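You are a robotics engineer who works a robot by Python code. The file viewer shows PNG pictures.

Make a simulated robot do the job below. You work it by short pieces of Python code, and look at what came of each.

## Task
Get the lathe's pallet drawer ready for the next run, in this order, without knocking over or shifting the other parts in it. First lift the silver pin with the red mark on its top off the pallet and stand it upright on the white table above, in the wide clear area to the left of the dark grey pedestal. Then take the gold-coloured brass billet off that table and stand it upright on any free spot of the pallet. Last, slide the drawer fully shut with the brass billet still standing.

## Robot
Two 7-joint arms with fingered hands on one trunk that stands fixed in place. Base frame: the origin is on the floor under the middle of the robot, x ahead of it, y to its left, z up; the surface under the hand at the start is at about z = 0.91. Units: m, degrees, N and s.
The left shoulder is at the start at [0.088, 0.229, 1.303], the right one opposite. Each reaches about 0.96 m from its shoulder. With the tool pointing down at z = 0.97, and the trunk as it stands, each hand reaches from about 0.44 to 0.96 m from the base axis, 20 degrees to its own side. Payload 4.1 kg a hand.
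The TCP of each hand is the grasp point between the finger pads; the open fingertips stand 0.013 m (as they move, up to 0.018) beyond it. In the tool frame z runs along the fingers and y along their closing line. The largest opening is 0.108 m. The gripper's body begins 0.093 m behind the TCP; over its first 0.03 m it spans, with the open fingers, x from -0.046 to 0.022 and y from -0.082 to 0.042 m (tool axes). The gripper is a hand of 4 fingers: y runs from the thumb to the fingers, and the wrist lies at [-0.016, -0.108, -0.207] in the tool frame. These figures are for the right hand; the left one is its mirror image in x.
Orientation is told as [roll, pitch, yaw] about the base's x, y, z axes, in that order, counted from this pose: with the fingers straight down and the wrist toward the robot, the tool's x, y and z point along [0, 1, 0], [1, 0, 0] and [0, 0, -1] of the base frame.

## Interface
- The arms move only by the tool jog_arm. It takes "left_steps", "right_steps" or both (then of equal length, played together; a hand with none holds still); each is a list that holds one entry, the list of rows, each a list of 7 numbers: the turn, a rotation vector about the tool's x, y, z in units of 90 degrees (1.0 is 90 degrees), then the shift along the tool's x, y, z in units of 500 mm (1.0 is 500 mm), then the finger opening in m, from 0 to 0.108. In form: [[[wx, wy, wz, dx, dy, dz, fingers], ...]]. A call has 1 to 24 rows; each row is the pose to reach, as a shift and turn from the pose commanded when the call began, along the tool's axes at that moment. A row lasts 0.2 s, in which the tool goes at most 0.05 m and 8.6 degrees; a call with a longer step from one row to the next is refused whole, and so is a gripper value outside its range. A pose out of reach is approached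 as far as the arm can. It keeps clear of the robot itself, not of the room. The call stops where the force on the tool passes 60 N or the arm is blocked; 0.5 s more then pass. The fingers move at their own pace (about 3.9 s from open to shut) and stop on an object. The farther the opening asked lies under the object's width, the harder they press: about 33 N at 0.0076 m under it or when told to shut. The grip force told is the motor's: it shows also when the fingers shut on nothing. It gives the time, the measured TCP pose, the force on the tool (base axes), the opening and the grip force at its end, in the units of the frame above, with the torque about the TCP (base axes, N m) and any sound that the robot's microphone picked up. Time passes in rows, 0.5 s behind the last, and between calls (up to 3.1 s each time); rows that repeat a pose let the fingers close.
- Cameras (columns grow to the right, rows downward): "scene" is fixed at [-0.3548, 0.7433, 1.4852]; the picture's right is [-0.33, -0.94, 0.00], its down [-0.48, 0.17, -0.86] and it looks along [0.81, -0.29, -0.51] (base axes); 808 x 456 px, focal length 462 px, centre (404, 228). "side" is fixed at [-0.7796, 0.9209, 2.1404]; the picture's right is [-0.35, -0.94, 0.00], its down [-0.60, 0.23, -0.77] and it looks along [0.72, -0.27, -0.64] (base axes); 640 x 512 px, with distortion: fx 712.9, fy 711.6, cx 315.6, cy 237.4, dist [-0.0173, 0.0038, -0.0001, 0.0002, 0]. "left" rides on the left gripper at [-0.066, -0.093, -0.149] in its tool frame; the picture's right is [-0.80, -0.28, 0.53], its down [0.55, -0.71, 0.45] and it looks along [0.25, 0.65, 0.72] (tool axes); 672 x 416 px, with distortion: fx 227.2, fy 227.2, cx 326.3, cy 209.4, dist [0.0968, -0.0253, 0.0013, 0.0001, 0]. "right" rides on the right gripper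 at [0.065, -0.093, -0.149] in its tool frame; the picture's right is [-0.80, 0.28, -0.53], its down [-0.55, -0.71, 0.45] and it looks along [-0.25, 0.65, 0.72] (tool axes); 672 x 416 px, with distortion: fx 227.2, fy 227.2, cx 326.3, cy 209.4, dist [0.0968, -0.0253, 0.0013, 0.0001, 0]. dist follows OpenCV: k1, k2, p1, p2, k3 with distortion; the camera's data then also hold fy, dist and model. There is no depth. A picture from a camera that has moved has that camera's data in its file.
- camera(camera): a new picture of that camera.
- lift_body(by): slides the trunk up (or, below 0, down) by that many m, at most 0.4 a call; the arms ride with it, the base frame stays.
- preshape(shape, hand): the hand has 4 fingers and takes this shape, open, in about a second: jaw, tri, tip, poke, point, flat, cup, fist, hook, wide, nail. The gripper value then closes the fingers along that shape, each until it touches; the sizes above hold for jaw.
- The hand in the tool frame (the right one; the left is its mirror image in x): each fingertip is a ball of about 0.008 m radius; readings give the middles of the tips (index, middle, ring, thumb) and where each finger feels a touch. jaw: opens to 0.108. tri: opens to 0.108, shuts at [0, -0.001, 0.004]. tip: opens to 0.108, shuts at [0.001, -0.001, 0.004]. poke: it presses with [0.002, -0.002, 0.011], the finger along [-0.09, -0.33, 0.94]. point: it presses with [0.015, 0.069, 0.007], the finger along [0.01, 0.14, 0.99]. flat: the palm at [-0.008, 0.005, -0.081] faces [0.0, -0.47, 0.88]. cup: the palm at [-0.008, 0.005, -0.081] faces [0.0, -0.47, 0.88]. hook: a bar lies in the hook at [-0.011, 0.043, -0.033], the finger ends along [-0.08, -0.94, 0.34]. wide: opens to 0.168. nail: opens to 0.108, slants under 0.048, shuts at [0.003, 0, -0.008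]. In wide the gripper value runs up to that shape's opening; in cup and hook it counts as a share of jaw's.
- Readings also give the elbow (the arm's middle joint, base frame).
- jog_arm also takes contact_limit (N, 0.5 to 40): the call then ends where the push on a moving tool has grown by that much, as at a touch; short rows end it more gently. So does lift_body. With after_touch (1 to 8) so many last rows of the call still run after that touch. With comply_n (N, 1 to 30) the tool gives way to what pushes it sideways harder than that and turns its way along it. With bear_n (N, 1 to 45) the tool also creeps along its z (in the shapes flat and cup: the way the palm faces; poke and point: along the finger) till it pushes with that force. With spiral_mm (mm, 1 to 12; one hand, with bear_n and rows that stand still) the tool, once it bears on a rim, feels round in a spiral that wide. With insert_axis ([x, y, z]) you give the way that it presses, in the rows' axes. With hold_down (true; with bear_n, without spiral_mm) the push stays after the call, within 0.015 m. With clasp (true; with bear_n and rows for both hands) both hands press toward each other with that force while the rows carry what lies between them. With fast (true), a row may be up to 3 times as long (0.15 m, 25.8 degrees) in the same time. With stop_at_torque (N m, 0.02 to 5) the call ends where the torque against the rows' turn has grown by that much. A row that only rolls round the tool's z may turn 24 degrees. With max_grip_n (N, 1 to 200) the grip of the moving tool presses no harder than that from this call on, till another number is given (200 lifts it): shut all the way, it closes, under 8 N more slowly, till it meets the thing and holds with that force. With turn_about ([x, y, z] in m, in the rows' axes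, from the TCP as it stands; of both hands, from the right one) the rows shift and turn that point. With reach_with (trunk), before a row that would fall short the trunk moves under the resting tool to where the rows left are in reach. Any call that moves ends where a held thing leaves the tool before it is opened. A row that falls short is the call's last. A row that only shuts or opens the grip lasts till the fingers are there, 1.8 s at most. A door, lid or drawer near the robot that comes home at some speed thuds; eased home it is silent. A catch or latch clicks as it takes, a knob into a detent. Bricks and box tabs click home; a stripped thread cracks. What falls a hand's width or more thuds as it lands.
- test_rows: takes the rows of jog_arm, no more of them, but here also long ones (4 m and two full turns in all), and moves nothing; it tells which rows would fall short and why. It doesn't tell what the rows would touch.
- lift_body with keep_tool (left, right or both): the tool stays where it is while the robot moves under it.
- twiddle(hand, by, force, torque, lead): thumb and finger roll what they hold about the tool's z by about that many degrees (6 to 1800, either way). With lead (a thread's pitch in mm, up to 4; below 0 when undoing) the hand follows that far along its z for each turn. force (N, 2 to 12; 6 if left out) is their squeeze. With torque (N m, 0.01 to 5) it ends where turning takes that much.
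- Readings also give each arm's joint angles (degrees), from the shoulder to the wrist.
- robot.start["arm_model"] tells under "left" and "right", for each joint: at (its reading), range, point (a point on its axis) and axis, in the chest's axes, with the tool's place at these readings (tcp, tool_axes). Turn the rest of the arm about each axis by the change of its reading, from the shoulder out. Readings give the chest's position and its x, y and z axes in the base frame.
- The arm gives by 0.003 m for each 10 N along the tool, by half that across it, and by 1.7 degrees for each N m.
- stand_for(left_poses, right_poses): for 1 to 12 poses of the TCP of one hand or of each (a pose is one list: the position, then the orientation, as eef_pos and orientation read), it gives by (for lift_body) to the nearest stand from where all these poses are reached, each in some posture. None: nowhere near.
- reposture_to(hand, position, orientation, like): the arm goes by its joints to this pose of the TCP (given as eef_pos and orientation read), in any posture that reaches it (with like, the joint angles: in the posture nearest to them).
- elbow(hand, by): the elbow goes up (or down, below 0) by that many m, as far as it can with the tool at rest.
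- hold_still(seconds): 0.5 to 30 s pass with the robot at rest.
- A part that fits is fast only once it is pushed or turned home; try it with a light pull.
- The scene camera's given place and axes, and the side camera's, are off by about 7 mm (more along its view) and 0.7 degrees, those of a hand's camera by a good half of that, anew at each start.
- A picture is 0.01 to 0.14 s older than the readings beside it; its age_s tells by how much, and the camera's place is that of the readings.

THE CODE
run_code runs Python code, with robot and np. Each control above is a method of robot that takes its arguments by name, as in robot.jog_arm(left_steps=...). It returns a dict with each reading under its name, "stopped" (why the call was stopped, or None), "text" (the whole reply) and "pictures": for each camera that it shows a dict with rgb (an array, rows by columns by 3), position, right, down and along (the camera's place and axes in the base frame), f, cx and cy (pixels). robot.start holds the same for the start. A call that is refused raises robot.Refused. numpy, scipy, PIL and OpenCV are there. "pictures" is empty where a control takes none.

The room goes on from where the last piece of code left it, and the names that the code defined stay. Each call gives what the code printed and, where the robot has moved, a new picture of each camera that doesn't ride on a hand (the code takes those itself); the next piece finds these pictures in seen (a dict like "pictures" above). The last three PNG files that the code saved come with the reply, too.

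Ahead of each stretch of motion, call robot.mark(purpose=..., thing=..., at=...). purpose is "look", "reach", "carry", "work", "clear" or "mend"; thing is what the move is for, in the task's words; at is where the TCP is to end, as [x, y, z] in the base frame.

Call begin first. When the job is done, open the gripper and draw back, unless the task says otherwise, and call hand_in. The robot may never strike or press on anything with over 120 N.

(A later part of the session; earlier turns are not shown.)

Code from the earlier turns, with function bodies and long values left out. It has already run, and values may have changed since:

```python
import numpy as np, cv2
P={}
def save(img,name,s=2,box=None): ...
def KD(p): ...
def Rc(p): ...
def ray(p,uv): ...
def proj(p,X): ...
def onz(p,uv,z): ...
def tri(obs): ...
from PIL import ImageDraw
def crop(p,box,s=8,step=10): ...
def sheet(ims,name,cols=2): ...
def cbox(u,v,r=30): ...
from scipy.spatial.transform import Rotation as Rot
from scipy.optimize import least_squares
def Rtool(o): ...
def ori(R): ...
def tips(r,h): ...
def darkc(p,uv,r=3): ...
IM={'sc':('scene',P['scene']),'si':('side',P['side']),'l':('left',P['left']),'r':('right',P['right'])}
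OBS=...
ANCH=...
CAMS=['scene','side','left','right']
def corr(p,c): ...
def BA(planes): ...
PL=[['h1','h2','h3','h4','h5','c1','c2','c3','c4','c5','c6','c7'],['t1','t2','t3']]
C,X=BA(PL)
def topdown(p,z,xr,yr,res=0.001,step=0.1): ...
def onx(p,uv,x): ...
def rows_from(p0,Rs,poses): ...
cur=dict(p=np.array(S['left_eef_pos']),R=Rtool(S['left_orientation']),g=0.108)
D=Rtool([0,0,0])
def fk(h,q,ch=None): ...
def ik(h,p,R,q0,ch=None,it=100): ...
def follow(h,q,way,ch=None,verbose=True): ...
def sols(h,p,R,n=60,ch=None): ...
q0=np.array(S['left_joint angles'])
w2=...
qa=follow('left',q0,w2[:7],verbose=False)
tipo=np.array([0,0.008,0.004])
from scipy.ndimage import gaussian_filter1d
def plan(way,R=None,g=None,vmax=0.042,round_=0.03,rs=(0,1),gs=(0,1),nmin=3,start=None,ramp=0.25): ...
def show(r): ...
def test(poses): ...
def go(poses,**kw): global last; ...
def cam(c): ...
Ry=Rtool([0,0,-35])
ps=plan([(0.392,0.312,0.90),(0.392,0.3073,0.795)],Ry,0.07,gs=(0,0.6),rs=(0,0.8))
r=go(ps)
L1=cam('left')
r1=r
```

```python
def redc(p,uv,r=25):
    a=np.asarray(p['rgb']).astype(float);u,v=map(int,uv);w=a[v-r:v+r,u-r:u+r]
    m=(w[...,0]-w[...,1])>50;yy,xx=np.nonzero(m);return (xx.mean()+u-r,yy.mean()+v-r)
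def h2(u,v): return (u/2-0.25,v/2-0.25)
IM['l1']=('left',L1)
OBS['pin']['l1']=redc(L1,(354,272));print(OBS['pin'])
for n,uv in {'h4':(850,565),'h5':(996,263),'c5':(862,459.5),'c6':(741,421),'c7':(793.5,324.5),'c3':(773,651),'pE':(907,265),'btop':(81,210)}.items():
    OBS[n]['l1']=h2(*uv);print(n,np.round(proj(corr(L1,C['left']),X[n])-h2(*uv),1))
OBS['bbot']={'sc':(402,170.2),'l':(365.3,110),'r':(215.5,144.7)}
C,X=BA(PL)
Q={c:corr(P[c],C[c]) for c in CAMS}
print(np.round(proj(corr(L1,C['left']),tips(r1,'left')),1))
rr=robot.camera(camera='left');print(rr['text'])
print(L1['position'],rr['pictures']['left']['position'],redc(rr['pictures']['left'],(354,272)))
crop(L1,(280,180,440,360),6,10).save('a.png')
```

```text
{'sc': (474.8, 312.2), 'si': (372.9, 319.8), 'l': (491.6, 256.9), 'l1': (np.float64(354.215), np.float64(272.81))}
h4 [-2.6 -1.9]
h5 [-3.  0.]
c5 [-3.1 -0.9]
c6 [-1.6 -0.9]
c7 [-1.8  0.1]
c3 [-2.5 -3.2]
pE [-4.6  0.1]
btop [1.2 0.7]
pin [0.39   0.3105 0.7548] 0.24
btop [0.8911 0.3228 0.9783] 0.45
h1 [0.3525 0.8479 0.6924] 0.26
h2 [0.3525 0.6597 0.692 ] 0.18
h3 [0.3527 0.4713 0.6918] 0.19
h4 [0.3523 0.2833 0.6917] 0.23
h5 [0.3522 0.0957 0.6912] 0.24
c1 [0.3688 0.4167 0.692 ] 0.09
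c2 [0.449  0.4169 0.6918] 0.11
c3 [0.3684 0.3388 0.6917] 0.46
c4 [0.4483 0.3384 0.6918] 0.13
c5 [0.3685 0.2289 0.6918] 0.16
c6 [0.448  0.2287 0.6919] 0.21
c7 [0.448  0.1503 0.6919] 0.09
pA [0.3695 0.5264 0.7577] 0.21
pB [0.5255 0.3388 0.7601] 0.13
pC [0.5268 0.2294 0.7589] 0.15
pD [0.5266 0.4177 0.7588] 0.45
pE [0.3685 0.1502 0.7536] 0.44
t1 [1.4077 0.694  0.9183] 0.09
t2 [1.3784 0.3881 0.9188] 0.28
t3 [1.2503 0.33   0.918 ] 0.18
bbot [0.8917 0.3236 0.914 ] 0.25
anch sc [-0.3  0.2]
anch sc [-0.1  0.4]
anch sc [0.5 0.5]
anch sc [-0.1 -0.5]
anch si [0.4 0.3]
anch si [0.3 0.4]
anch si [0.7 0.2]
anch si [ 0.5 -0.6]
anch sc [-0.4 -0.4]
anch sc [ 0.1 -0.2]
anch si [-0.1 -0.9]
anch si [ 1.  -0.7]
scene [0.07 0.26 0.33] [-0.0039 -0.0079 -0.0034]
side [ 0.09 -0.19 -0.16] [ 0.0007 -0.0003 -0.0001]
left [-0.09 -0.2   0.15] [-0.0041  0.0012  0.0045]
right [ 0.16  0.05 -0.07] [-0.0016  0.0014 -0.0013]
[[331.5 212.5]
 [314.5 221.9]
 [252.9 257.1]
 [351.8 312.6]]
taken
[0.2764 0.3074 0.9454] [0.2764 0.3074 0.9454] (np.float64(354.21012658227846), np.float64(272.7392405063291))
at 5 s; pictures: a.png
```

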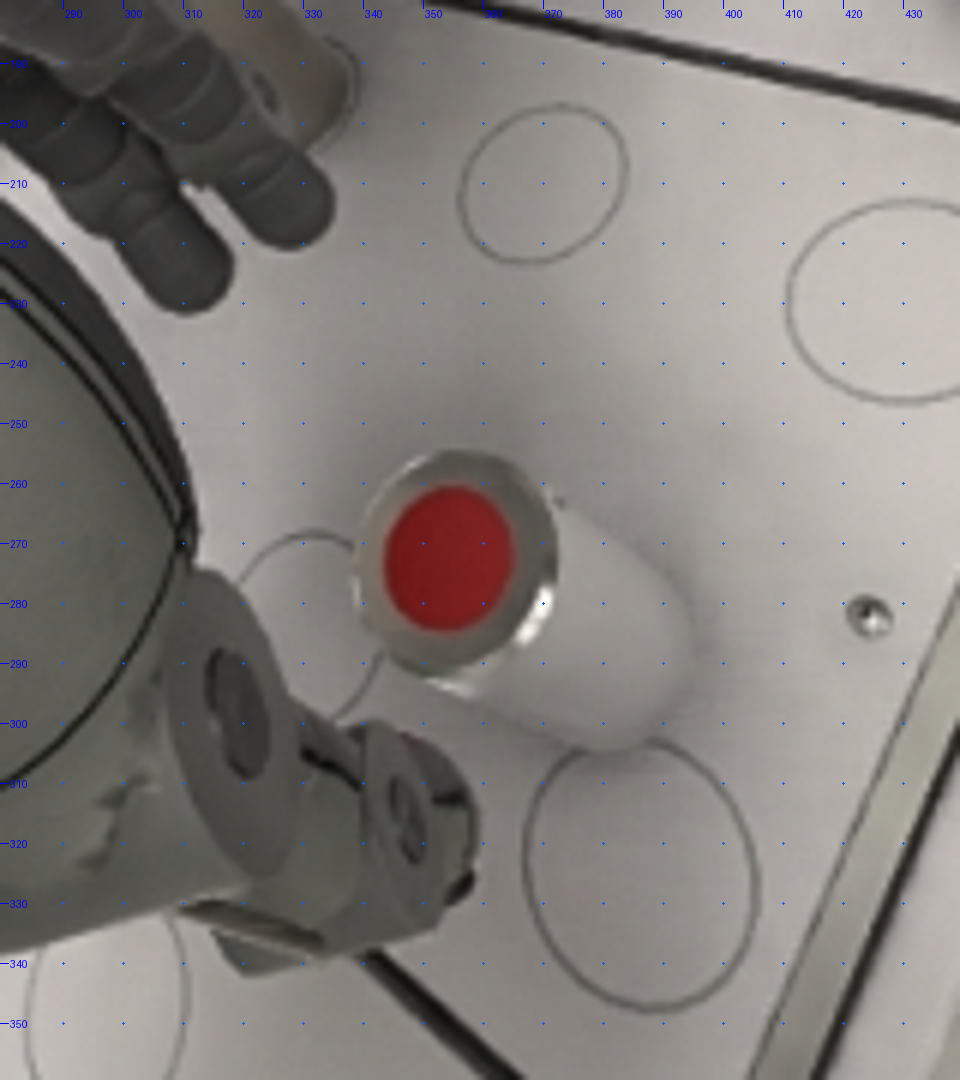

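```python
t1=tips(r1,'left')
ANCH+= [('l1',t1[0],(327.7,213.3)),('l1',t1[1],(310.5,223.8))]*3
C,X=BA(PL)
Q={c:corr(P[c],C[c]) for c in CAMS}
print('pin in tool',Rtool(r1['left_orientation']).T@(X['pin']-r1['left_eef_pos']))
sc1=seen['scene'];si1=seen['side']
print(proj(corr(sc1,C['scene']),t1),proj(corr(si1,C['side']),t1))
sheet([crop(sc1,(440,260,510,345),8,10),crop(si1,(340,270,410,355),8,10)],'a.png',2)
```

```text
pin [0.3896 0.3082 0.7523] 0.22
btop [0.8912 0.3203 0.9753] 0.58
h1 [0.3523 0.8465 0.6896] 0.19
h2 [0.3522 0.658  0.6893] 0.11
h3 [0.3522 0.4692 0.6892] 0.19
h4 [0.3516 0.2811 0.6892] 0.19
h5 [0.3514 0.0932 0.6887] 0.15
c1 [0.3683 0.4146 0.6893] 0.09
c2 [0.4485 0.4147 0.6892] 0.12
c3 [0.3678 0.3367 0.6893] 0.52
c4 [0.4478 0.3362 0.6892] 0.13
c5 [0.3678 0.2265 0.6892] 0.17
c6 [0.4474 0.2264 0.6894] 0.21
c7 [0.4473 0.1478 0.6893] 0.09
pA [0.3693 0.5245 0.755 ] 0.2
pB [0.5252 0.3366 0.7573] 0.16
pC [0.5263 0.2271 0.7564] 0.14
pD [0.5265 0.4155 0.7559] 0.51
pE [0.3677 0.1479 0.7515] 0.51
t1 [1.4093 0.6916 0.913 ] 0.1
t2 [1.3805 0.3851 0.9135] 0.25
t3 [1.2524 0.3271 0.9129] 0.24
bbot [0.892  0.3212 0.9105] 0.2
anch sc [-0.8 -0.4]
anch sc [-0.6 -0.2]
anch sc [-0.  -0.1]
anch sc [-0.5 -1. ]
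anch si [-0.1 -0. ]
anch si [-0.1  0. ]
anch si [ 0.2 -0.1]
anch si [ 0.1 -0.9]
anch sc [-0.9 -1.2]
anch sc [-0.4 -0.8]
anch si [-0.6 -1.4]
anch si [ 0.5 -1.1]
anch l1 [0.9 0.2]
anch l1 [ 1.1 -0.8]
anch l1 [0.9 0.2]
anch l1 [ 1.1 -0.8]
anch l1 [0.9 0.2]
anch l1 [ 1.1 -0.8]
scene [0.22 0.15 0.4 ] [-0.0044 -0.0091 -0.003 ]
side [ 0.2  -0.3  -0.11] [-0.0012 -0.0025 -0.    ]
left [ 0.02 -0.29  0.09] [-0.0017 -0.0001  0.0059]
right [ 0.37  0.01 -0.03] [-0.0012  0.0026  0.0005]
pin in tool [ 0.00224473 -0.00147967  0.04267538]
[[483.37795149 289.227305  ]
 [475.64158358 287.30979087]
 [467.30139157 277.38192551]
 [472.40809224 310.19778016]] [[380.85308421 299.0272162 ]
 [373.9559435  297.23562942]
 [365.18052301 292.1928722 ]
 [369.89664437 320.25908394]]
at 5 s; pictures: a.png
```

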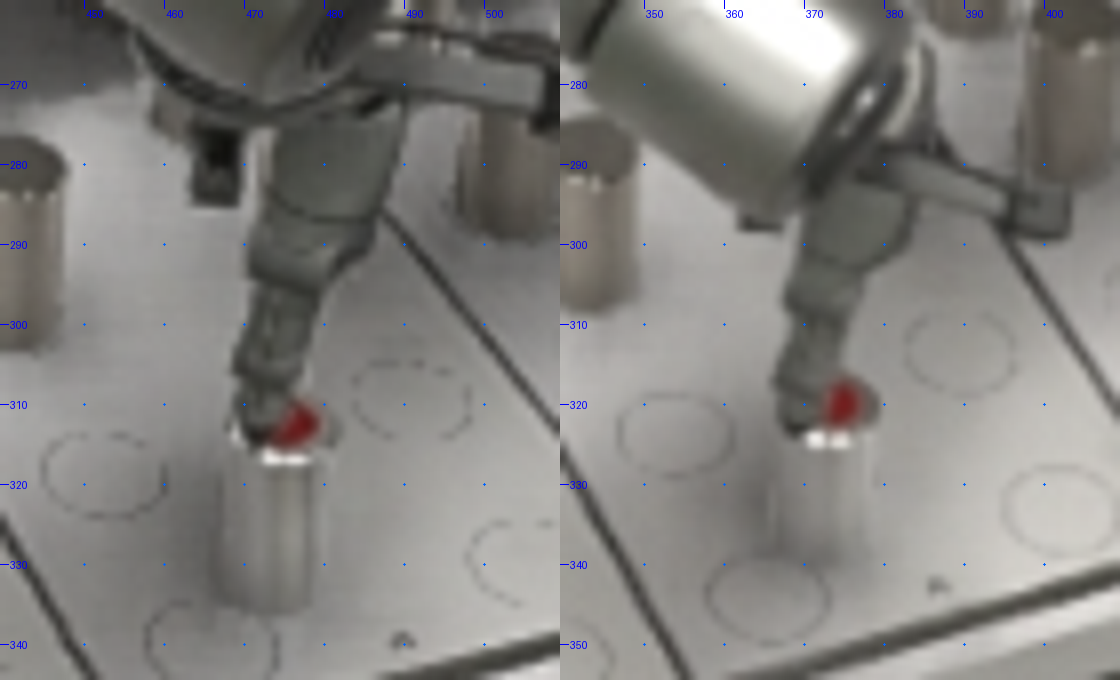

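```python
robot.mark(purpose='reach',thing='silver pin with the red mark',at=[0.390,0.308,0.736])
r=go(plan([(0.3905,0.3088,0.736)],g=0.054,vmax=0.02,nmin=4))
e=np.array(r['left_eef_pos'])[:2]-X['pin'][:2];print('offset',e)
if np.linalg.norm(e)<0.004 and not r['stopped']:
    r=go([(cur['p'],cur['R'],0.02)],max_grip_n=25)
rg=r
L2=cam('left');save(L2['rgb'],'left.png',2)
```

```text
t 6.2 stopped None
   left_eef_pos: [0.3926, 0.3084, 0.7368]
   left_orientation: [0.1, -0.1, -34.9]
   left_wrist_force: [0.1, 1.4, 1.2]
   left_wrist_torque: [-0.03, 0.0, 0.01]
   left_grip_width: 0.053
   left_grasp_force: 0.0
   left_shape: tri
   left_fingertips: [[-0.0097, 0.035, 0.0043], [0.01, 0.0343, 0.0036], [0.0268, -0.0079, -0.0602], [0.0029, -0.0355, 0.0028]]
   left_joint angles: [77.1, -2.9, 146.7, 110.9, -33.5, -91.6, -152.8]
   left_elbow: [0.4434, 0.1551, 1.1529]
   left joints allow a turn about the tool's z of: [50.0, -30.0]
   trunk travel left (down, up): [-0.778, 0.162]
   chest position: [0.0062, 0.0012, 1.2702]
offset [0.0030161  0.00019455]
t 7.5 stopped None
   left_eef_pos: [0.3927, 0.3083, 0.7368]
   left_orientation: [0.1, -0.2, -35.0]
   left_wrist_force: [-0.7, 0.5, 0.2]
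   left_mean force: [-0.4, 0.35, 0.13]
   left_wrist_torque: [0.0, 0.01, 0.01]
   left_grip_width: 0.029
   left_grasp_force: 24.9
   left_shape: tri
   left_fingertips: [[-0.0102, 0.0216, 0.0033], [0.0105, 0.0206, 0.0033], [0.0272, -0.0075, -0.0651], [0.0013, -0.0212, 0.0018]]
   left_touch: [[-0.0082, 0.0178, 0.0036], [0.0077, 0.0165, 0.0029], -, [0.0004, -0.0151, 0.0027]]
   left_joint angles: [77.2, -3.0, 146.8, 110.9, -33.5, -91.5, -152.8]
   left_elbow: [0.4407, 0.1566, 1.1523]
   left joints allow a turn about the tool's z of: [50.0, -30.0]
   trunk travel left (down, up): [-0.778, 0.162]
   chest position: [0.0061, 0.0013, 1.2702]
at 7 s; pictures: scene, side, left.png
```

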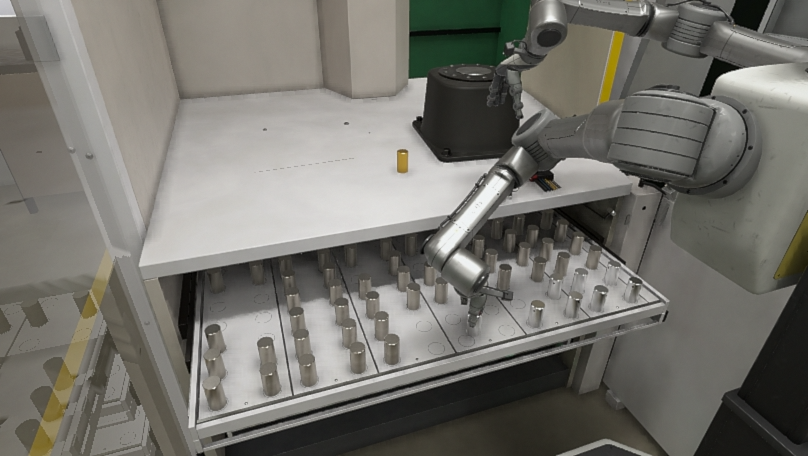

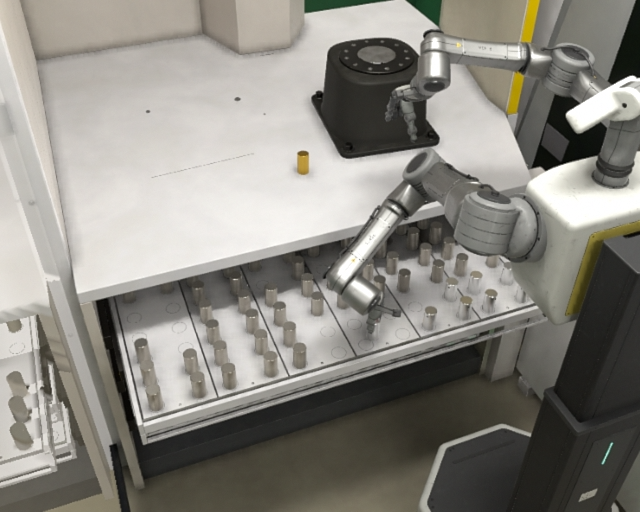

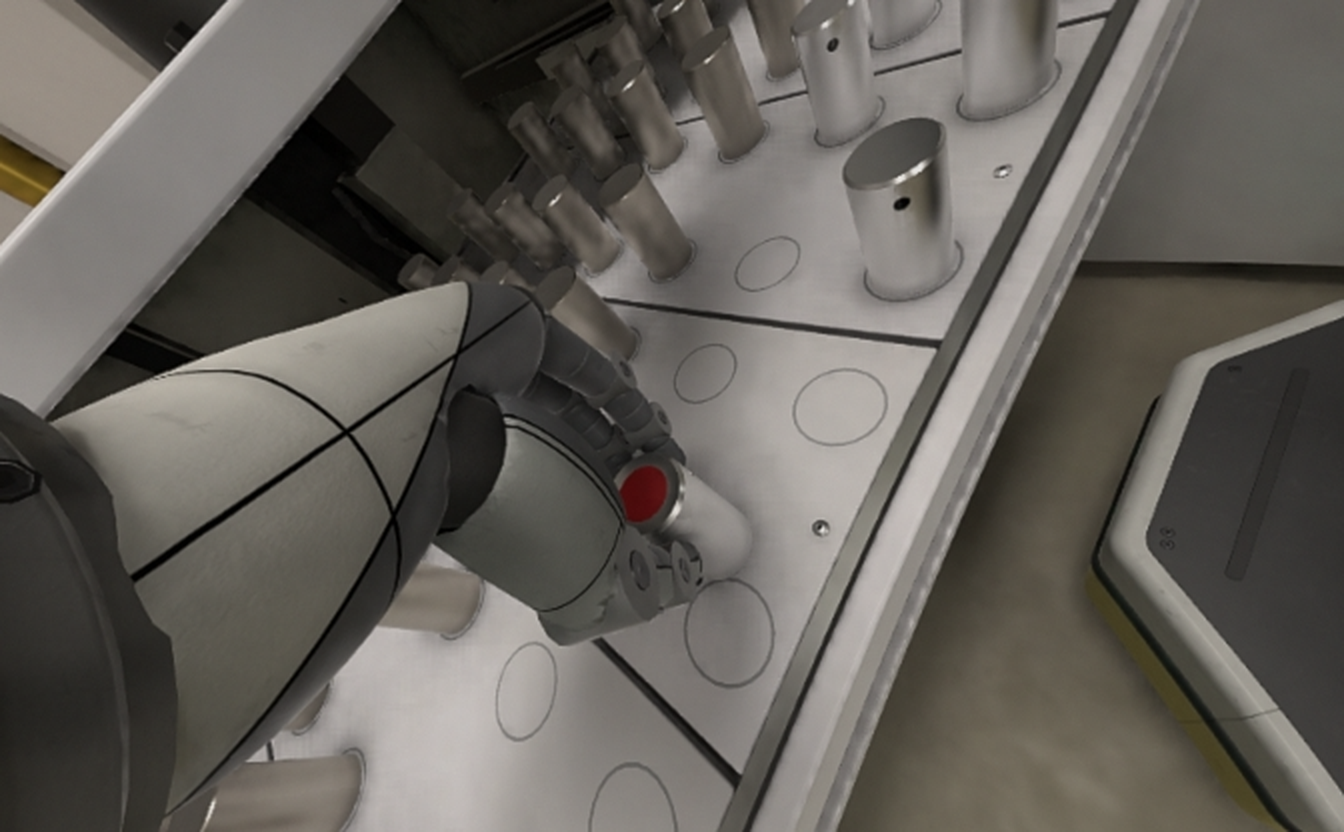

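```python
for T,yaw in (((0.84,0.51),5),((0.86,0.50),10),((0.88,0.49),10)):
    Rt=Rtool([0,0,yaw])
    ps=plan([(0.392,0.31,0.84),(0.46,0.385,1.03),(T[0],T[1],1.02),(T[0],T[1],0.972)],Rt,vmax=0.042,ramp=0.22,round_=0.025,rs=(0.38,0.92))
    print(T,len(ps))
    test(ps[-23:]+[((T[0],T[1],0.955),Rt,0.02)])
for p,R,g in ps:print(np.round(p,3),np.round(ori(R)))
```

```text
(0.84, 0.51) 23
24 every row is in reach
(0.86, 0.5) 24
24 left hand would fall short: row 24 (row 24: joint 4 at its end (1 is at the shoulder); short by 0.008 m and 0.0 degrees; another posture of the arm reaches the last pose; with reach_with the robot looks for a place from which the rows are in reach)
(0.88, 0.49) 24
24 left hand would fall short: row 20, 22, 24 (row 20: joint 4 at its end (1 is at the shoulder); short by 0.003 m and 0.0 degrees; the last pose is in reach with the trunk moved by -0.05 m; with reach_with the robot looks for a place from which the rows are in reach)
[0.391 0.309 0.74 ] [  0.   0. -35.]
[0.391 0.309 0.752] [  0.   0. -35.]
[0.391 0.309 0.771] [  0.   0. -35.]
[0.392 0.31  0.799] [  0.   0. -35.]
[0.394 0.312 0.834] [  0.   0. -35.]
[0.404 0.323 0.872] [  0.   0. -35.]
[0.417 0.337 0.909] [  0.   0. -35.]
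[0.43  0.352 0.945] [  0.   0. -35.]
[0.443 0.366 0.982] [  0.   0. -35.]
[0.46  0.381 1.016] [  0.   0. -34.]
[0.496 0.394 1.028] [  0.   0. -29.]
[0.536 0.404 1.028] [  0.   0. -25.]
[0.576 0.414 1.027] [  0.   0. -21.]
[0.617 0.424 1.026] [  0.   0. -16.]
[0.657 0.434 1.025] [  0.   0. -12.]
[0.697 0.444 1.024] [ 0.  0. -7.]
[0.737 0.454 1.023] [ 0.  0. -3.]
[0.777 0.464 1.022] [0. 0. 2.]
[0.817 0.474 1.021] [0. 0. 6.]
[0.851 0.483 1.019] [ 0.  0. 10.]
[0.873 0.488 1.006] [ 0.  0. 10.]
[0.879 0.49  0.988] [ 0.  0. 10.]
[0.88  0.49  0.976] [ 0.  0. 10.]
[0.88  0.49  0.972] [ 0.  0. 10.]
at 7 s; pictures: scene, side
```

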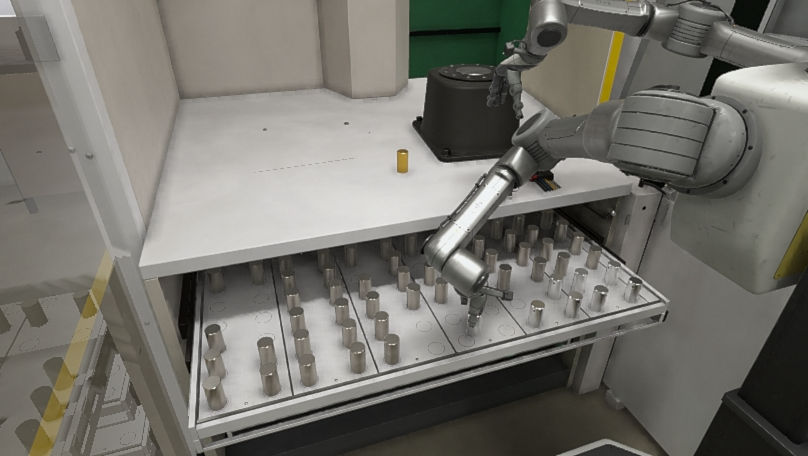

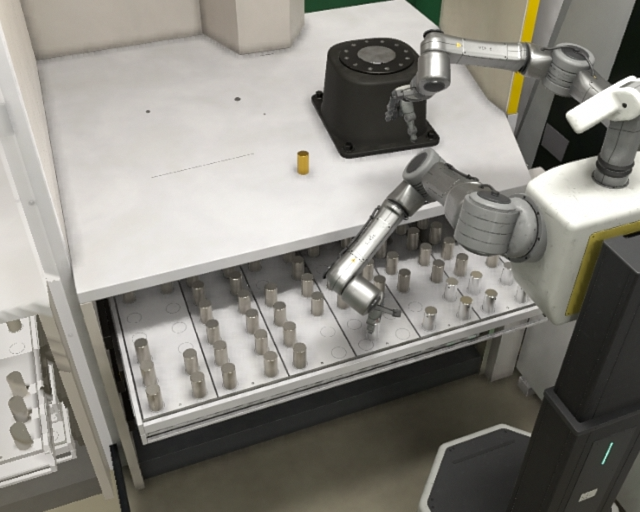

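```python
T=(0.83,0.51);Rt=Rtool([0,0,5])
ps=plan([(0.392,0.31,0.84),(0.46,0.385,1.025),(T[0],T[1],1.015),(T[0],T[1],0.972)],Rt,vmax=0.041,ramp=0.22,round_=0.025,rs=(0.38,0.92))
print(len(ps))
robot.mark(purpose='carry',thing='silver pin with the red mark',at=[T[0],T[1],0.96])
r=go(ps);r3=r
L3=cam('left');sc=cam('scene');si=cam('side')
save(L3['rgb'],'left.png',2)
u=proj(Q['scene'],cur['p']);v=proj(Q['side'],cur['p'])
sheet([crop(L2,(295,215,385,305),6),crop(L3,(295,215,385,305),6),crop(sc,cbox(*u,45),6),crop(si,cbox(*v,45),6)],'a.png',2)
```

```text
23
t 13.3 stopped None
   left_eef_pos: [0.83, 0.5087, 0.9761]
   left_orientation: [-0.1, 0.0, 5.2]
   left_wrist_force: [0.6, -0.1, -3.3]
   left_wrist_torque: [0.04, 0.01, -0.03]
   left_grip_width: 0.0276
   left_grasp_force: 25.3
   left_shape: tri
   left_fingertips: [[-0.0102, 0.0216, 0.0033], [0.0105, 0.0206, 0.0033], [0.0275, -0.0044, -0.0705], [0.0013, -0.0212, 0.0018]]
   left_touch: [[-0.0078, 0.0183, 0.0043], [0.0062, 0.0175, 0.0027], -, [-0.0001, -0.0145, 0.0016]]
   left_joint angles: [84.1, 20.7, 114.5, 31.1, -70.1, -51.7, -40.7]
   left_elbow: [0.4673, 0.2987, 1.2573]
   left joints allow a turn about the tool's z of: [20.0, -60.0]
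   trunk travel left (down, up): [-0.778, 0.162]
   chest position: [0.0074, 0.0018, 1.2708]
at 13 s; pictures: scene, side, left.png, a.png
```

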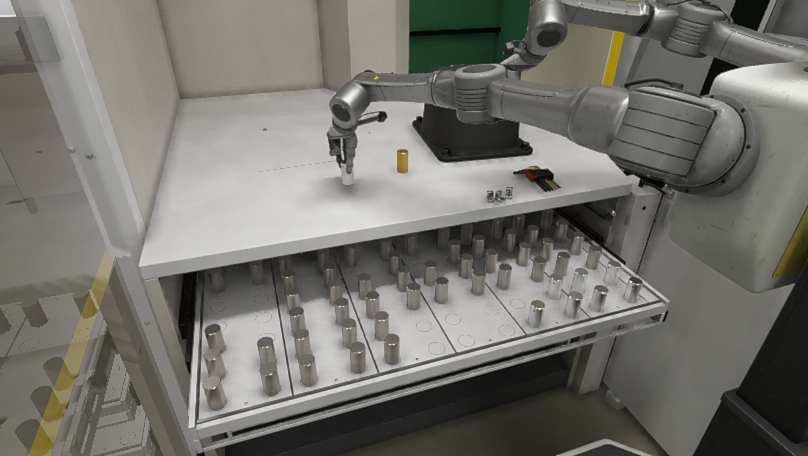

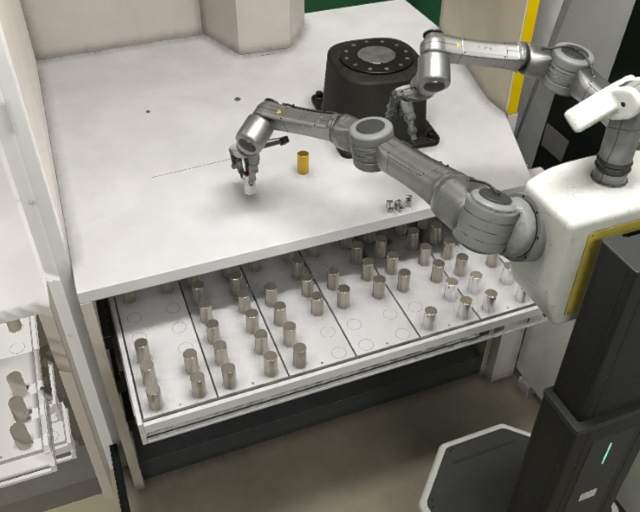

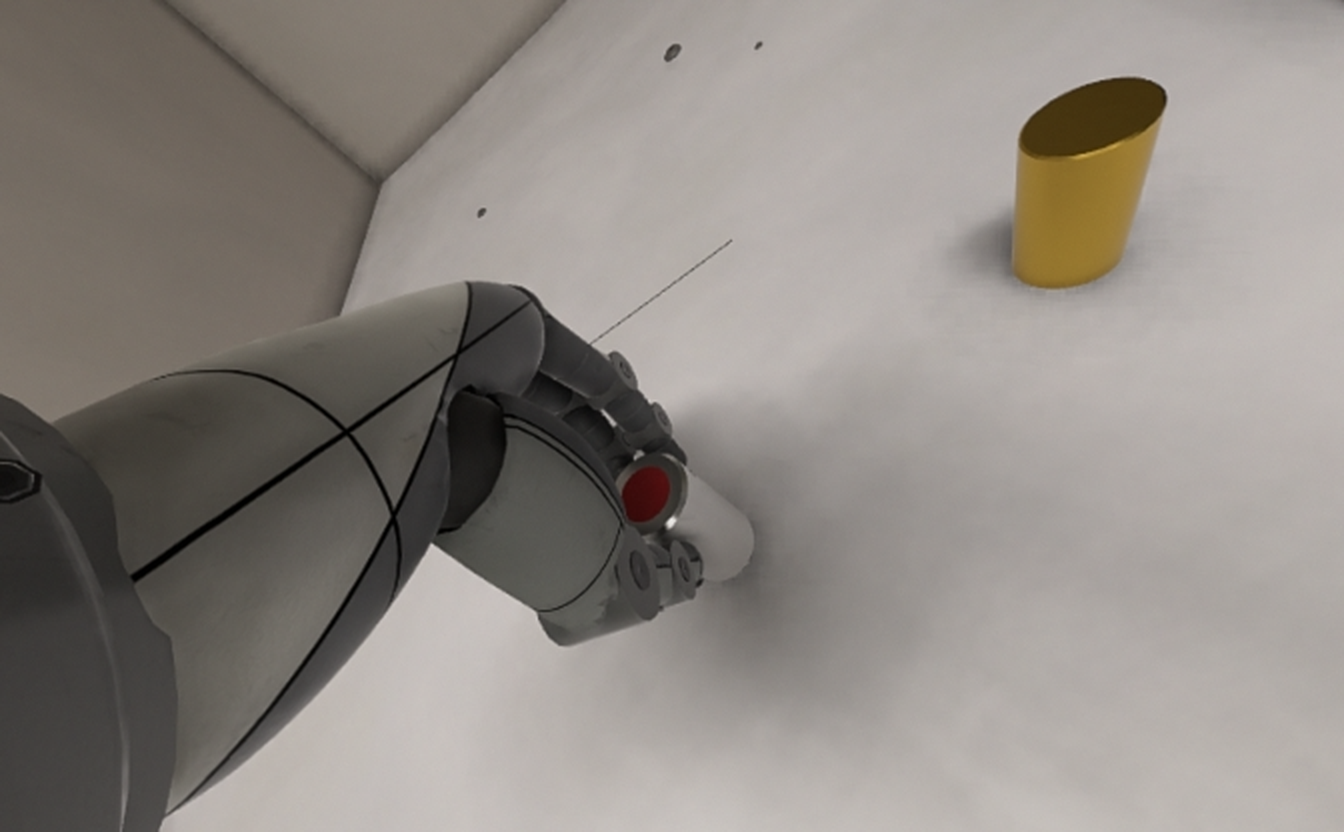

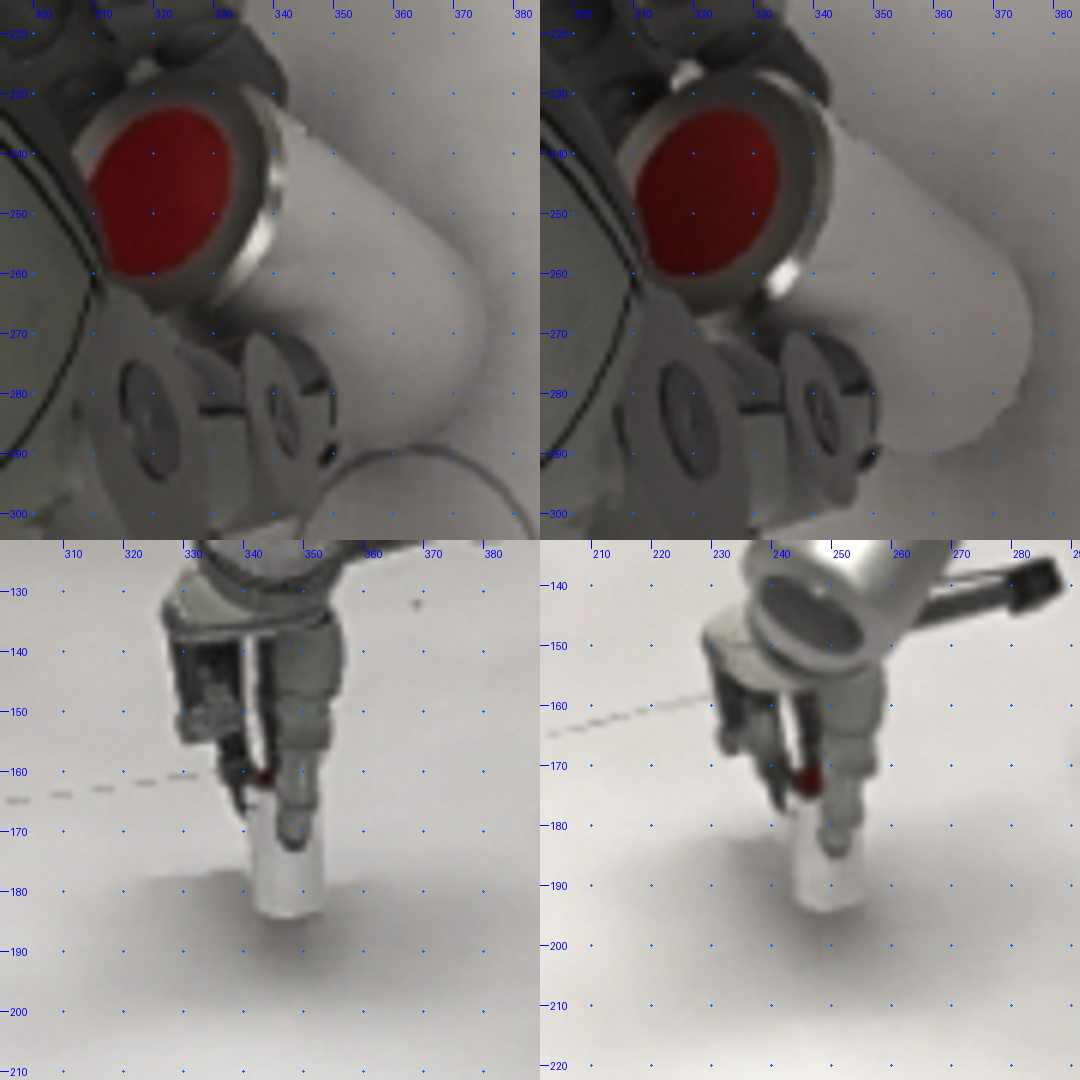

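```python
ps=[(np.array([T[0],T[1],z]),cur['R'],cur['g']) for z in (0.968,0.964,0.961,0.959,0.957,0.955,0.953,0.951,0.949)]
r=go(ps,contact_limit=4)
```

```text
t 15.5 stopped stopped in row 8 (left hand): the force on the tool changed by as much as was asked; the commanded pose now lies on the row's line, as far along as the tool got
   left_eef_pos: [0.8285, 0.5098, 0.9593]
   left_orientation: [-0.1, -0.1, 5.2]
   left_wrist_force: [-0.6, -0.5, -2.4]
   left_wrist_torque: [0.0, -0.04, -0.01]
   left_grip_width: 0.0276
   left_grasp_force: 25.2
   left_shape: tri
   left_fingertips: [[-0.0102, 0.0216, 0.0033], [0.0103, 0.0194, 0.0035], [0.0275, -0.0044, -0.0705], [0.0013, -0.0212, 0.0018]]
   left_touch: [[-0.0077, 0.0177, 0.0042], [0.0067, 0.017, 0.0025], -, [-0.0002, -0.0154, 0.0032]]
   left_joint angles: [82.4, 20.7, 114.3, 30.0, -69.0, -50.5, -40.6]
   left_elbow: [0.4702, 0.3008, 1.2463]
   left joints allow a turn about the tool's z of: [10.0, -60.0]
   trunk travel left (down, up): [-0.779, 0.161]
   chest position: [0.0069, 0.0018, 1.2708]
   stopped in row 8 (left hand): the force on the tool changed by as much as was asked; the commanded pose now lies on the row's line, as far along as the tool got
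at 15 s; pictures: scene, side
```

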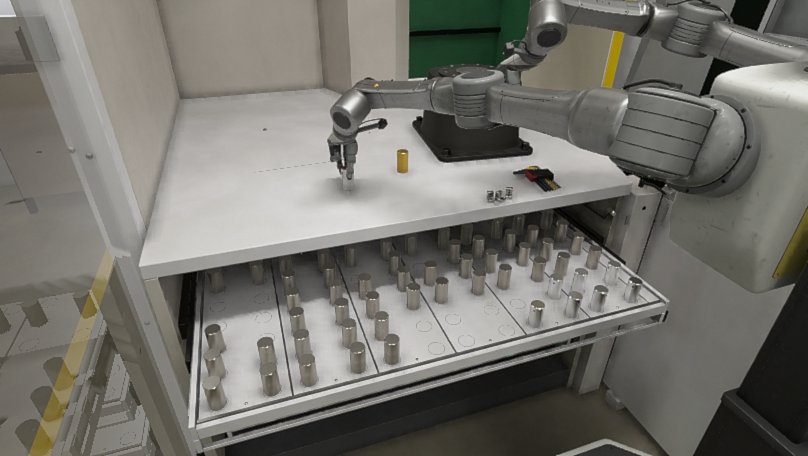

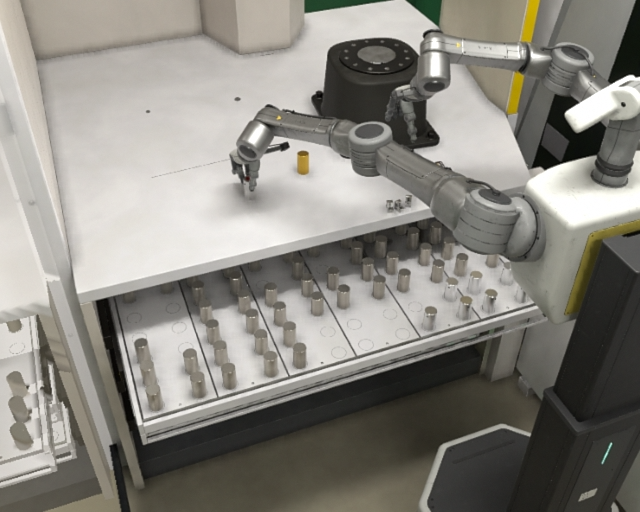

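```python
cur.update(p=np.array([T[0],T[1],0.958]),R=Rt)
L4=cam('left');r4=r
def cyl(p,c,z0,z1,rad):
    a=np.linspace(0,2*np.pi,72);ring=np.stack([np.cos(a),np.sin(a),0*a],1)*rad
    return proj(p,ring+[c[0],c[1],z0]),proj(p,ring+[c[0],c[1],z1])
def goldcontour(p):
    a=np.asarray(p['rgb']).astype(float);m=(((a[...,0]-a[...,2])/(a[...,0]+5))>0.36)&(a[...,1]>0.55*a[...,0])&(a[...,0]>35)
    cs,_=cv2.findContours(m.astype(np.uint8),cv2.RETR_EXTERNAL,cv2.CHAIN_APPROX_NONE)
    return max(cs,key=cv2.contourArea)[:,0,:].astype(float)
def fitcyl(ps,x0,z0):
    cs=[goldcontour(p) for p in ps]
    def f(x):
        res=[]
        for p,c in zip(ps,cs):
            h=cv2.convexHull(np.vstack(cyl(p,x[:2],z0,z0+x[2],x[3])).astype(np.float32))
            res+=[cv2.pointPolygonTest(h,(float(u),float(v)),True)-0.5 for u,v in c]
        return np.array(res)
    s=least_squares(f,x0,diff_step=1e-4,x_scale=0.001,loss='soft_l1');return np.round(s.x,4),np.std(s.fun)
for im in (L3,L4):print(fitcyl([corr(im,C['left'])],[0.891,0.321,0.064,0.017],0.9115))
print(fitcyl([Q['right']],[0.891,0.321,0.064,0.017],0.9115))
B=(0.891,0.321)
Rb=Rtool([0,0,0]);Rs=Rtool([0,0,-30])
w2=[((0.83,0.51,1.02),Rt),((*B,1.02),Rb),((*B,0.958),Rb),((*B,1.02),Rb),((0.47,0.39,1.02),Rs),((0.448,0.336,0.85),Rs),((0.448,0.336,0.735),Rs),((0.44,0.34,0.80),Rs)]
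tipo=np.array([0,0.008,0.004])
for y in (0.37,0.43):
 for yaw in (-10,-25):
  for p0 in (0,-8,-15):
    Ra=Rtool([0,p0,yaw]);Rp=Rtool([0,-35,yaw])
    w3=w2+[(np.array((0.30,y,0.77))-Ra@tipo,Rtool([0,0,yaw])),(np.array((0.29,y,0.679))-Ra@tipo,Ra),(np.array((0.62,y,0.679))-Rp@tipo,Rp),(np.array((0.68,y,0.679))-Rp@tipo,Rp)]
    print(y,yaw,p0,end=' ');test([(p,R,0.02) for p,R in w3])
```

```text
(array([0.8913, 0.3235, 0.0646, 0.0165]), np.float64(0.35794067389097484))
(array([0.8926, 0.3237, 0.0647, 0.0166]), np.float64(0.3389176168604583))
(array([0.8904, 0.3194, 0.0656, 0.0163]), np.float64(0.27940462712414804))
0.37 -10 0 12 every row is in reach
0.37 -10 -8 12 every row is in reach
0.37 -10 -15 12 every row is in reach
0.37 -25 0 12 every row is in reach
0.37 -25 -8 12 every row is in reach
0.37 -25 -15 12 every row is in reach
0.43 -10 0 12 every row is in reach
0.43 -10 -8 12 every row is in reach
0.43 -10 -15 12 every row is in reach
0.43 -25 0 12 every row is in reach
0.43 -25 -8 12 every row is in reach
0.43 -25 -15 12 every row is in reach
at 15 s; pictures: scene, side
```

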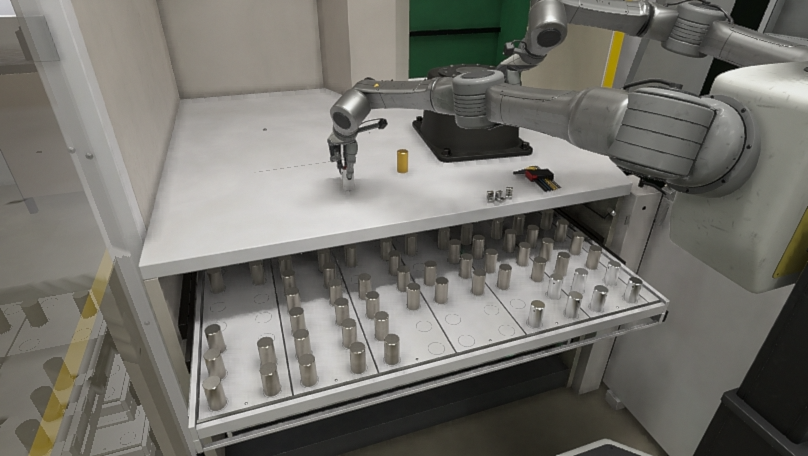

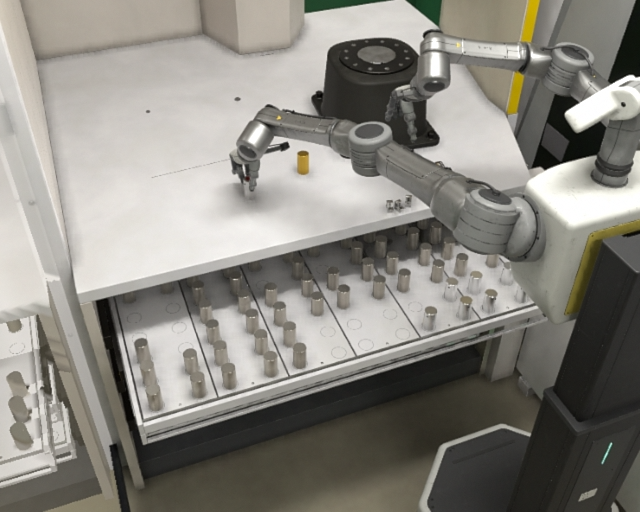

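```python
B=np.array([0.8917,0.3225])
robot.mark(purpose='clear',thing='silver pin with the red mark',at=[0.83,0.51,0.958])
r=go([(cur['p'],cur['R'],0.058)])
if r['left_grip_width']>0.05:
    robot.mark(purpose='reach',thing='brass billet',at=[0.892,0.322,0.96])
    ps=plan([(0.83,0.51,1.03),(B[0],B[1],1.04),(B[0],B[1],1.0)],Rb,0.064,vmax=0.038,round_=0.018,rs=(0.2,0.8))
    print(np.round([p for p,_,_ in ps],3))
    r=go(ps);r5=r
    L5=cam('left');save(L5['rgb'],'left.png',2)
    print(fitcyl([corr(L5,C['left'])],[0.891,0.321,0.064,0.017],0.9115))
    im=crop(L5,(290,190,420,340),6);d=ImageDraw.Draw(im)
    for ring in cyl(corr(L5,C['left']),B,0.9115,0.976,0.0165):
        d.line([((u-290+0.5)*6,(v-190+0.5)*6) for u,v in ring],fill=(0,255,0))
    im.save('a.png')
```

```text
t 17.0 stopped None
   left_eef_pos: [0.8285, 0.51, 0.9591]
   left_orientation: [-0.1, 0.0, 5.2]
   left_wrist_force: [-0.1, 0.0, -0.5]
   left_mean force: [0.22, 0.5, -0.3]
   left_wrist_torque: [-0.01, 0.04, -0.01]
   left_grip_width: 0.0578
   left_grasp_force: 0.0
   left_shape: tri
   left_fingertips: [[-0.0087, 0.0367, 0.0039], [0.0104, 0.0367, 0.003], [0.0272, -0.0077, -0.0597], [0.0039, -0.0375, 0.0027]]
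   left_joint angles: [82.3, 20.8, 114.2, 29.6, -69.0, -50.5, -40.4]
   left_elbow: [0.4671, 0.3019, 1.2461]
   left joints allow a turn about the tool's z of: [10.0, -60.0]
   trunk travel left (down, up): [-0.779, 0.161]
   chest position: [0.0075, 0.003, 1.2716]
[[0.83  0.51  0.964]
 [0.83  0.51  0.983]
 [0.831 0.508 1.015]
 [0.839 0.481 1.031]
 [0.85  0.449 1.033]
 [0.861 0.416 1.035]
 [0.872 0.383 1.037]
 [0.883 0.35  1.038]
 [0.891 0.325 1.025]
 [0.892 0.323 1.006]
 [0.892 0.322 1.   ]]
t 21.1 stopped None
   left_eef_pos: [0.8914, 0.321, 1.0012]
   left_orientation: [0.2, -0.1, -0.1]
   left_wrist_force: [-0.3, 0.7, -0.4]
   left_wrist_torque: [0.0, 0.02, 0.03]
   left_grip_width: 0.0625
   left_grasp_force: 0.1
   left_shape: tri
   left_fingertips: [[-0.0102, 0.04, 0.0043], [0.0107, 0.0393, 0.0041], [0.0272, -0.0077, -0.0597], [0.0043, -0.0398, 0.0034]]
   left_joint angles: [70.4, 9.2, 33.9, 35.3, -11.9, -65.6, -9.4]
   left_elbow: [0.4581, 0.2299, 1.1744]
   left joints allow a turn about the tool's z of: [20.0, -40.0]
   trunk travel left (down, up): [-0.779, 0.161]
   chest position: [0.0073, 0.0016, 1.2711]
(array([0.8923, 0.32  , 0.0674, 0.0158]), np.float64(0.5554563015132864))
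at 21 s; pictures: scene, side, left.png, a.png
```

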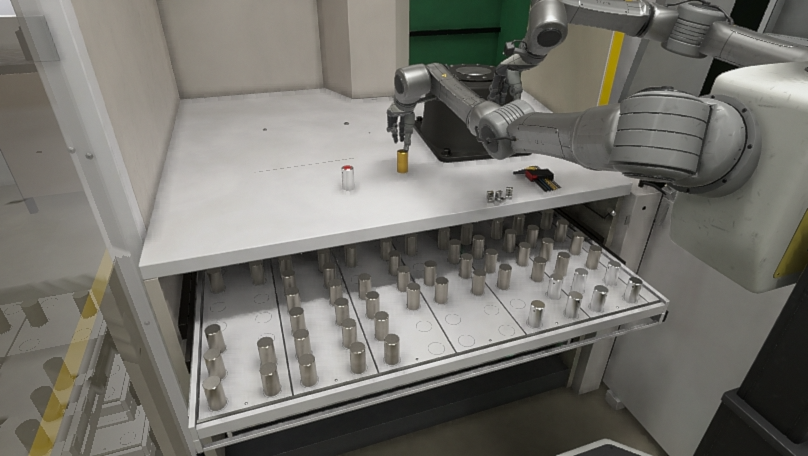

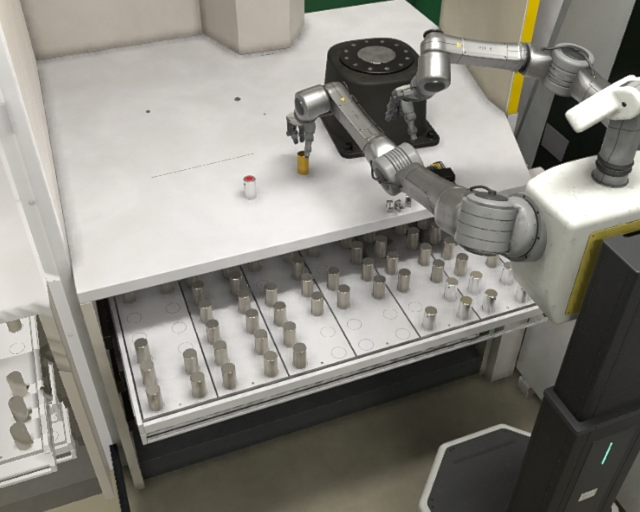

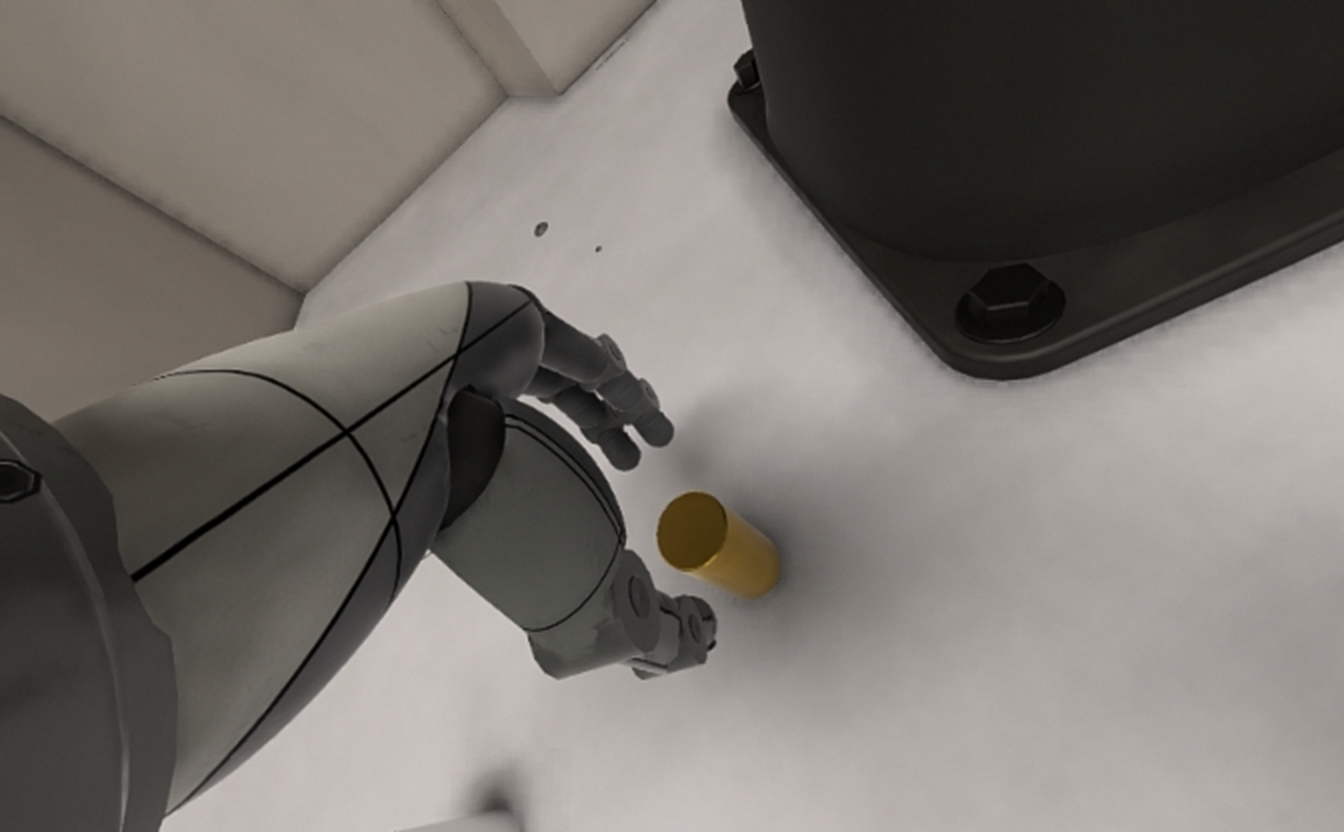

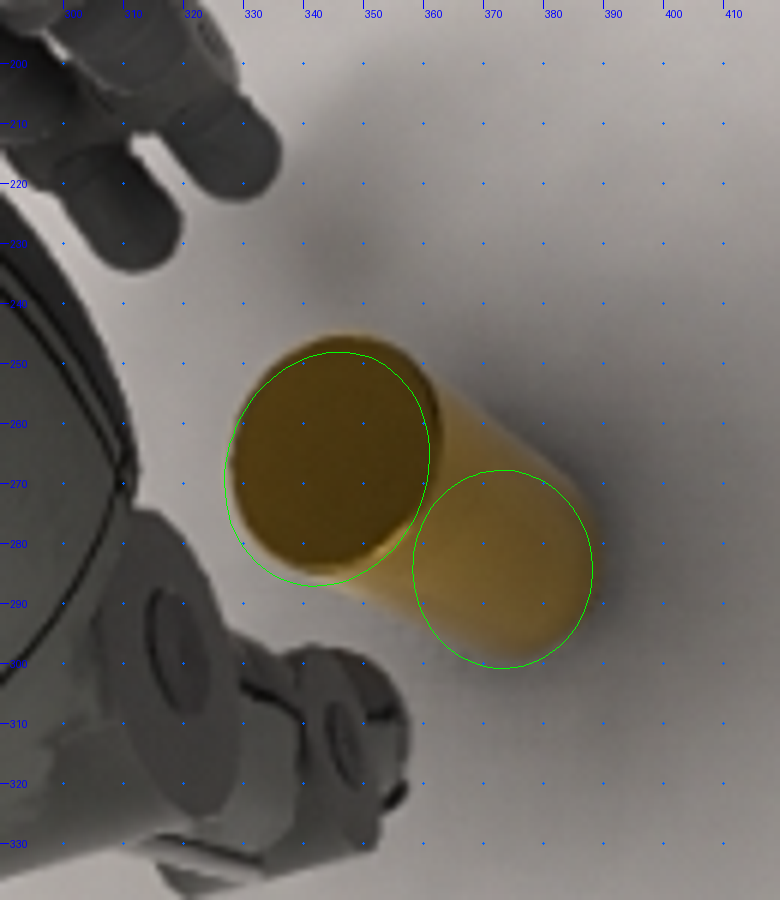

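```python
robot.mark(purpose='reach',thing='brass billet',at=[0.8925,0.321,0.959])
r=go(plan([(0.8926,0.3215,0.9585)],g=0.054,vmax=0.018,nmin=3))
e=np.array(r['left_eef_pos'])[:2]-[0.8928,0.3203];print('offset',e)
if np.linalg.norm(e)<0.0045 and not r['stopped']:
    r=go([(cur['p'],cur['R'],0.02)],max_grip_n=28)
rg2=r
L6=cam('left');save(L6['rgb'],'left.png',2)
for sp in ((0.448,0.336),(0.4485,0.4147)):
  for yaw in (0,-20,-35):
    Rs=Rtool([0,0,yaw])
    print(sp,yaw,end=' ');test([(p,R,0.02) for p,R in [((*B,1.01),Rb),((0.49,0.385,1.01),Rs),((*sp,0.85),Rs),((*sp,0.73),Rs)]])
```

```text
t 22.4 stopped None
   left_eef_pos: [0.8935, 0.3195, 0.9587]
   left_orientation: [0.2, 0.0, 0.0]
   left_wrist_force: [0.0, 0.2, -0.4]
   left_wrist_torque: [0.01, 0.03, -0.02]
   left_grip_width: 0.054
   left_grasp_force: 0.0
   left_shape: tri
   left_fingertips: [[-0.0095, 0.0343, 0.0037], [0.0099, 0.0341, 0.0032], [0.0266, -0.0079, -0.0582], [0.0038, -0.0347, 0.0039]]
   left_joint angles: [68.9, 9.6, 32.8, 30.2, -11.0, -59.5, -8.5]
   left_elbow: [0.4584, 0.2363, 1.1684]
   left joints allow a turn about the tool's z of: [10.0, -40.0]
   trunk travel left (down, up): [-0.779, 0.161]
   chest position: [0.0074, 0.0016, 1.2711]
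offset [ 0.0007 -0.0008]
t 23.9 stopped None
   left_eef_pos: [0.8934, 0.3193, 0.9583]
   left_orientation: [0.2, -0.1, -0.1]
   left_wrist_force: [0.5, -0.4, 0.2]
   left_mean force: [0.21, 0.25, 0.04]
   left_wrist_torque: [-0.01, -0.02, 0.01]
   left_grip_width: 0.0261
   left_grasp_force: 19.3
   left_shape: tri
   left_fingertips: [[-0.0103, 0.0202, 0.004], [0.0097, 0.0226, 0.0039], [0.0268, -0.0082, -0.0644], [0.0009, -0.0213, 0.004]]
   left_touch: [[-0.0068, 0.0143, 0.0036], [0.0097, 0.0166, 0.0041], -, [0.001, -0.016, 0.0033]]
   left_joint angles: [68.8, 9.5, 32.8, 30.3, -11.0, -59.5, -8.6]
   left_elbow: [0.4566, 0.2345, 1.1664]
   left joints allow a turn about the tool's z of: [10.0, -40.0]
   trunk travel left (down, up): [-0.779, 0.161]
   chest position: [0.0074, 0.0016, 1.2711]
(0.448, 0.336) 0 4 every row is in reach
(0.448, 0.336) -20 4 every row is in reach
(0.448, 0.336) -35 4 every row is in reach
(0.4485, 0.4147) 0 4 every row is in reach
(0.4485, 0.4147) -20 4 every row is in reach
(0.4485, 0.4147) -35 4 every row is in reach
at 24 s; pictures: scene, side, left.png
```

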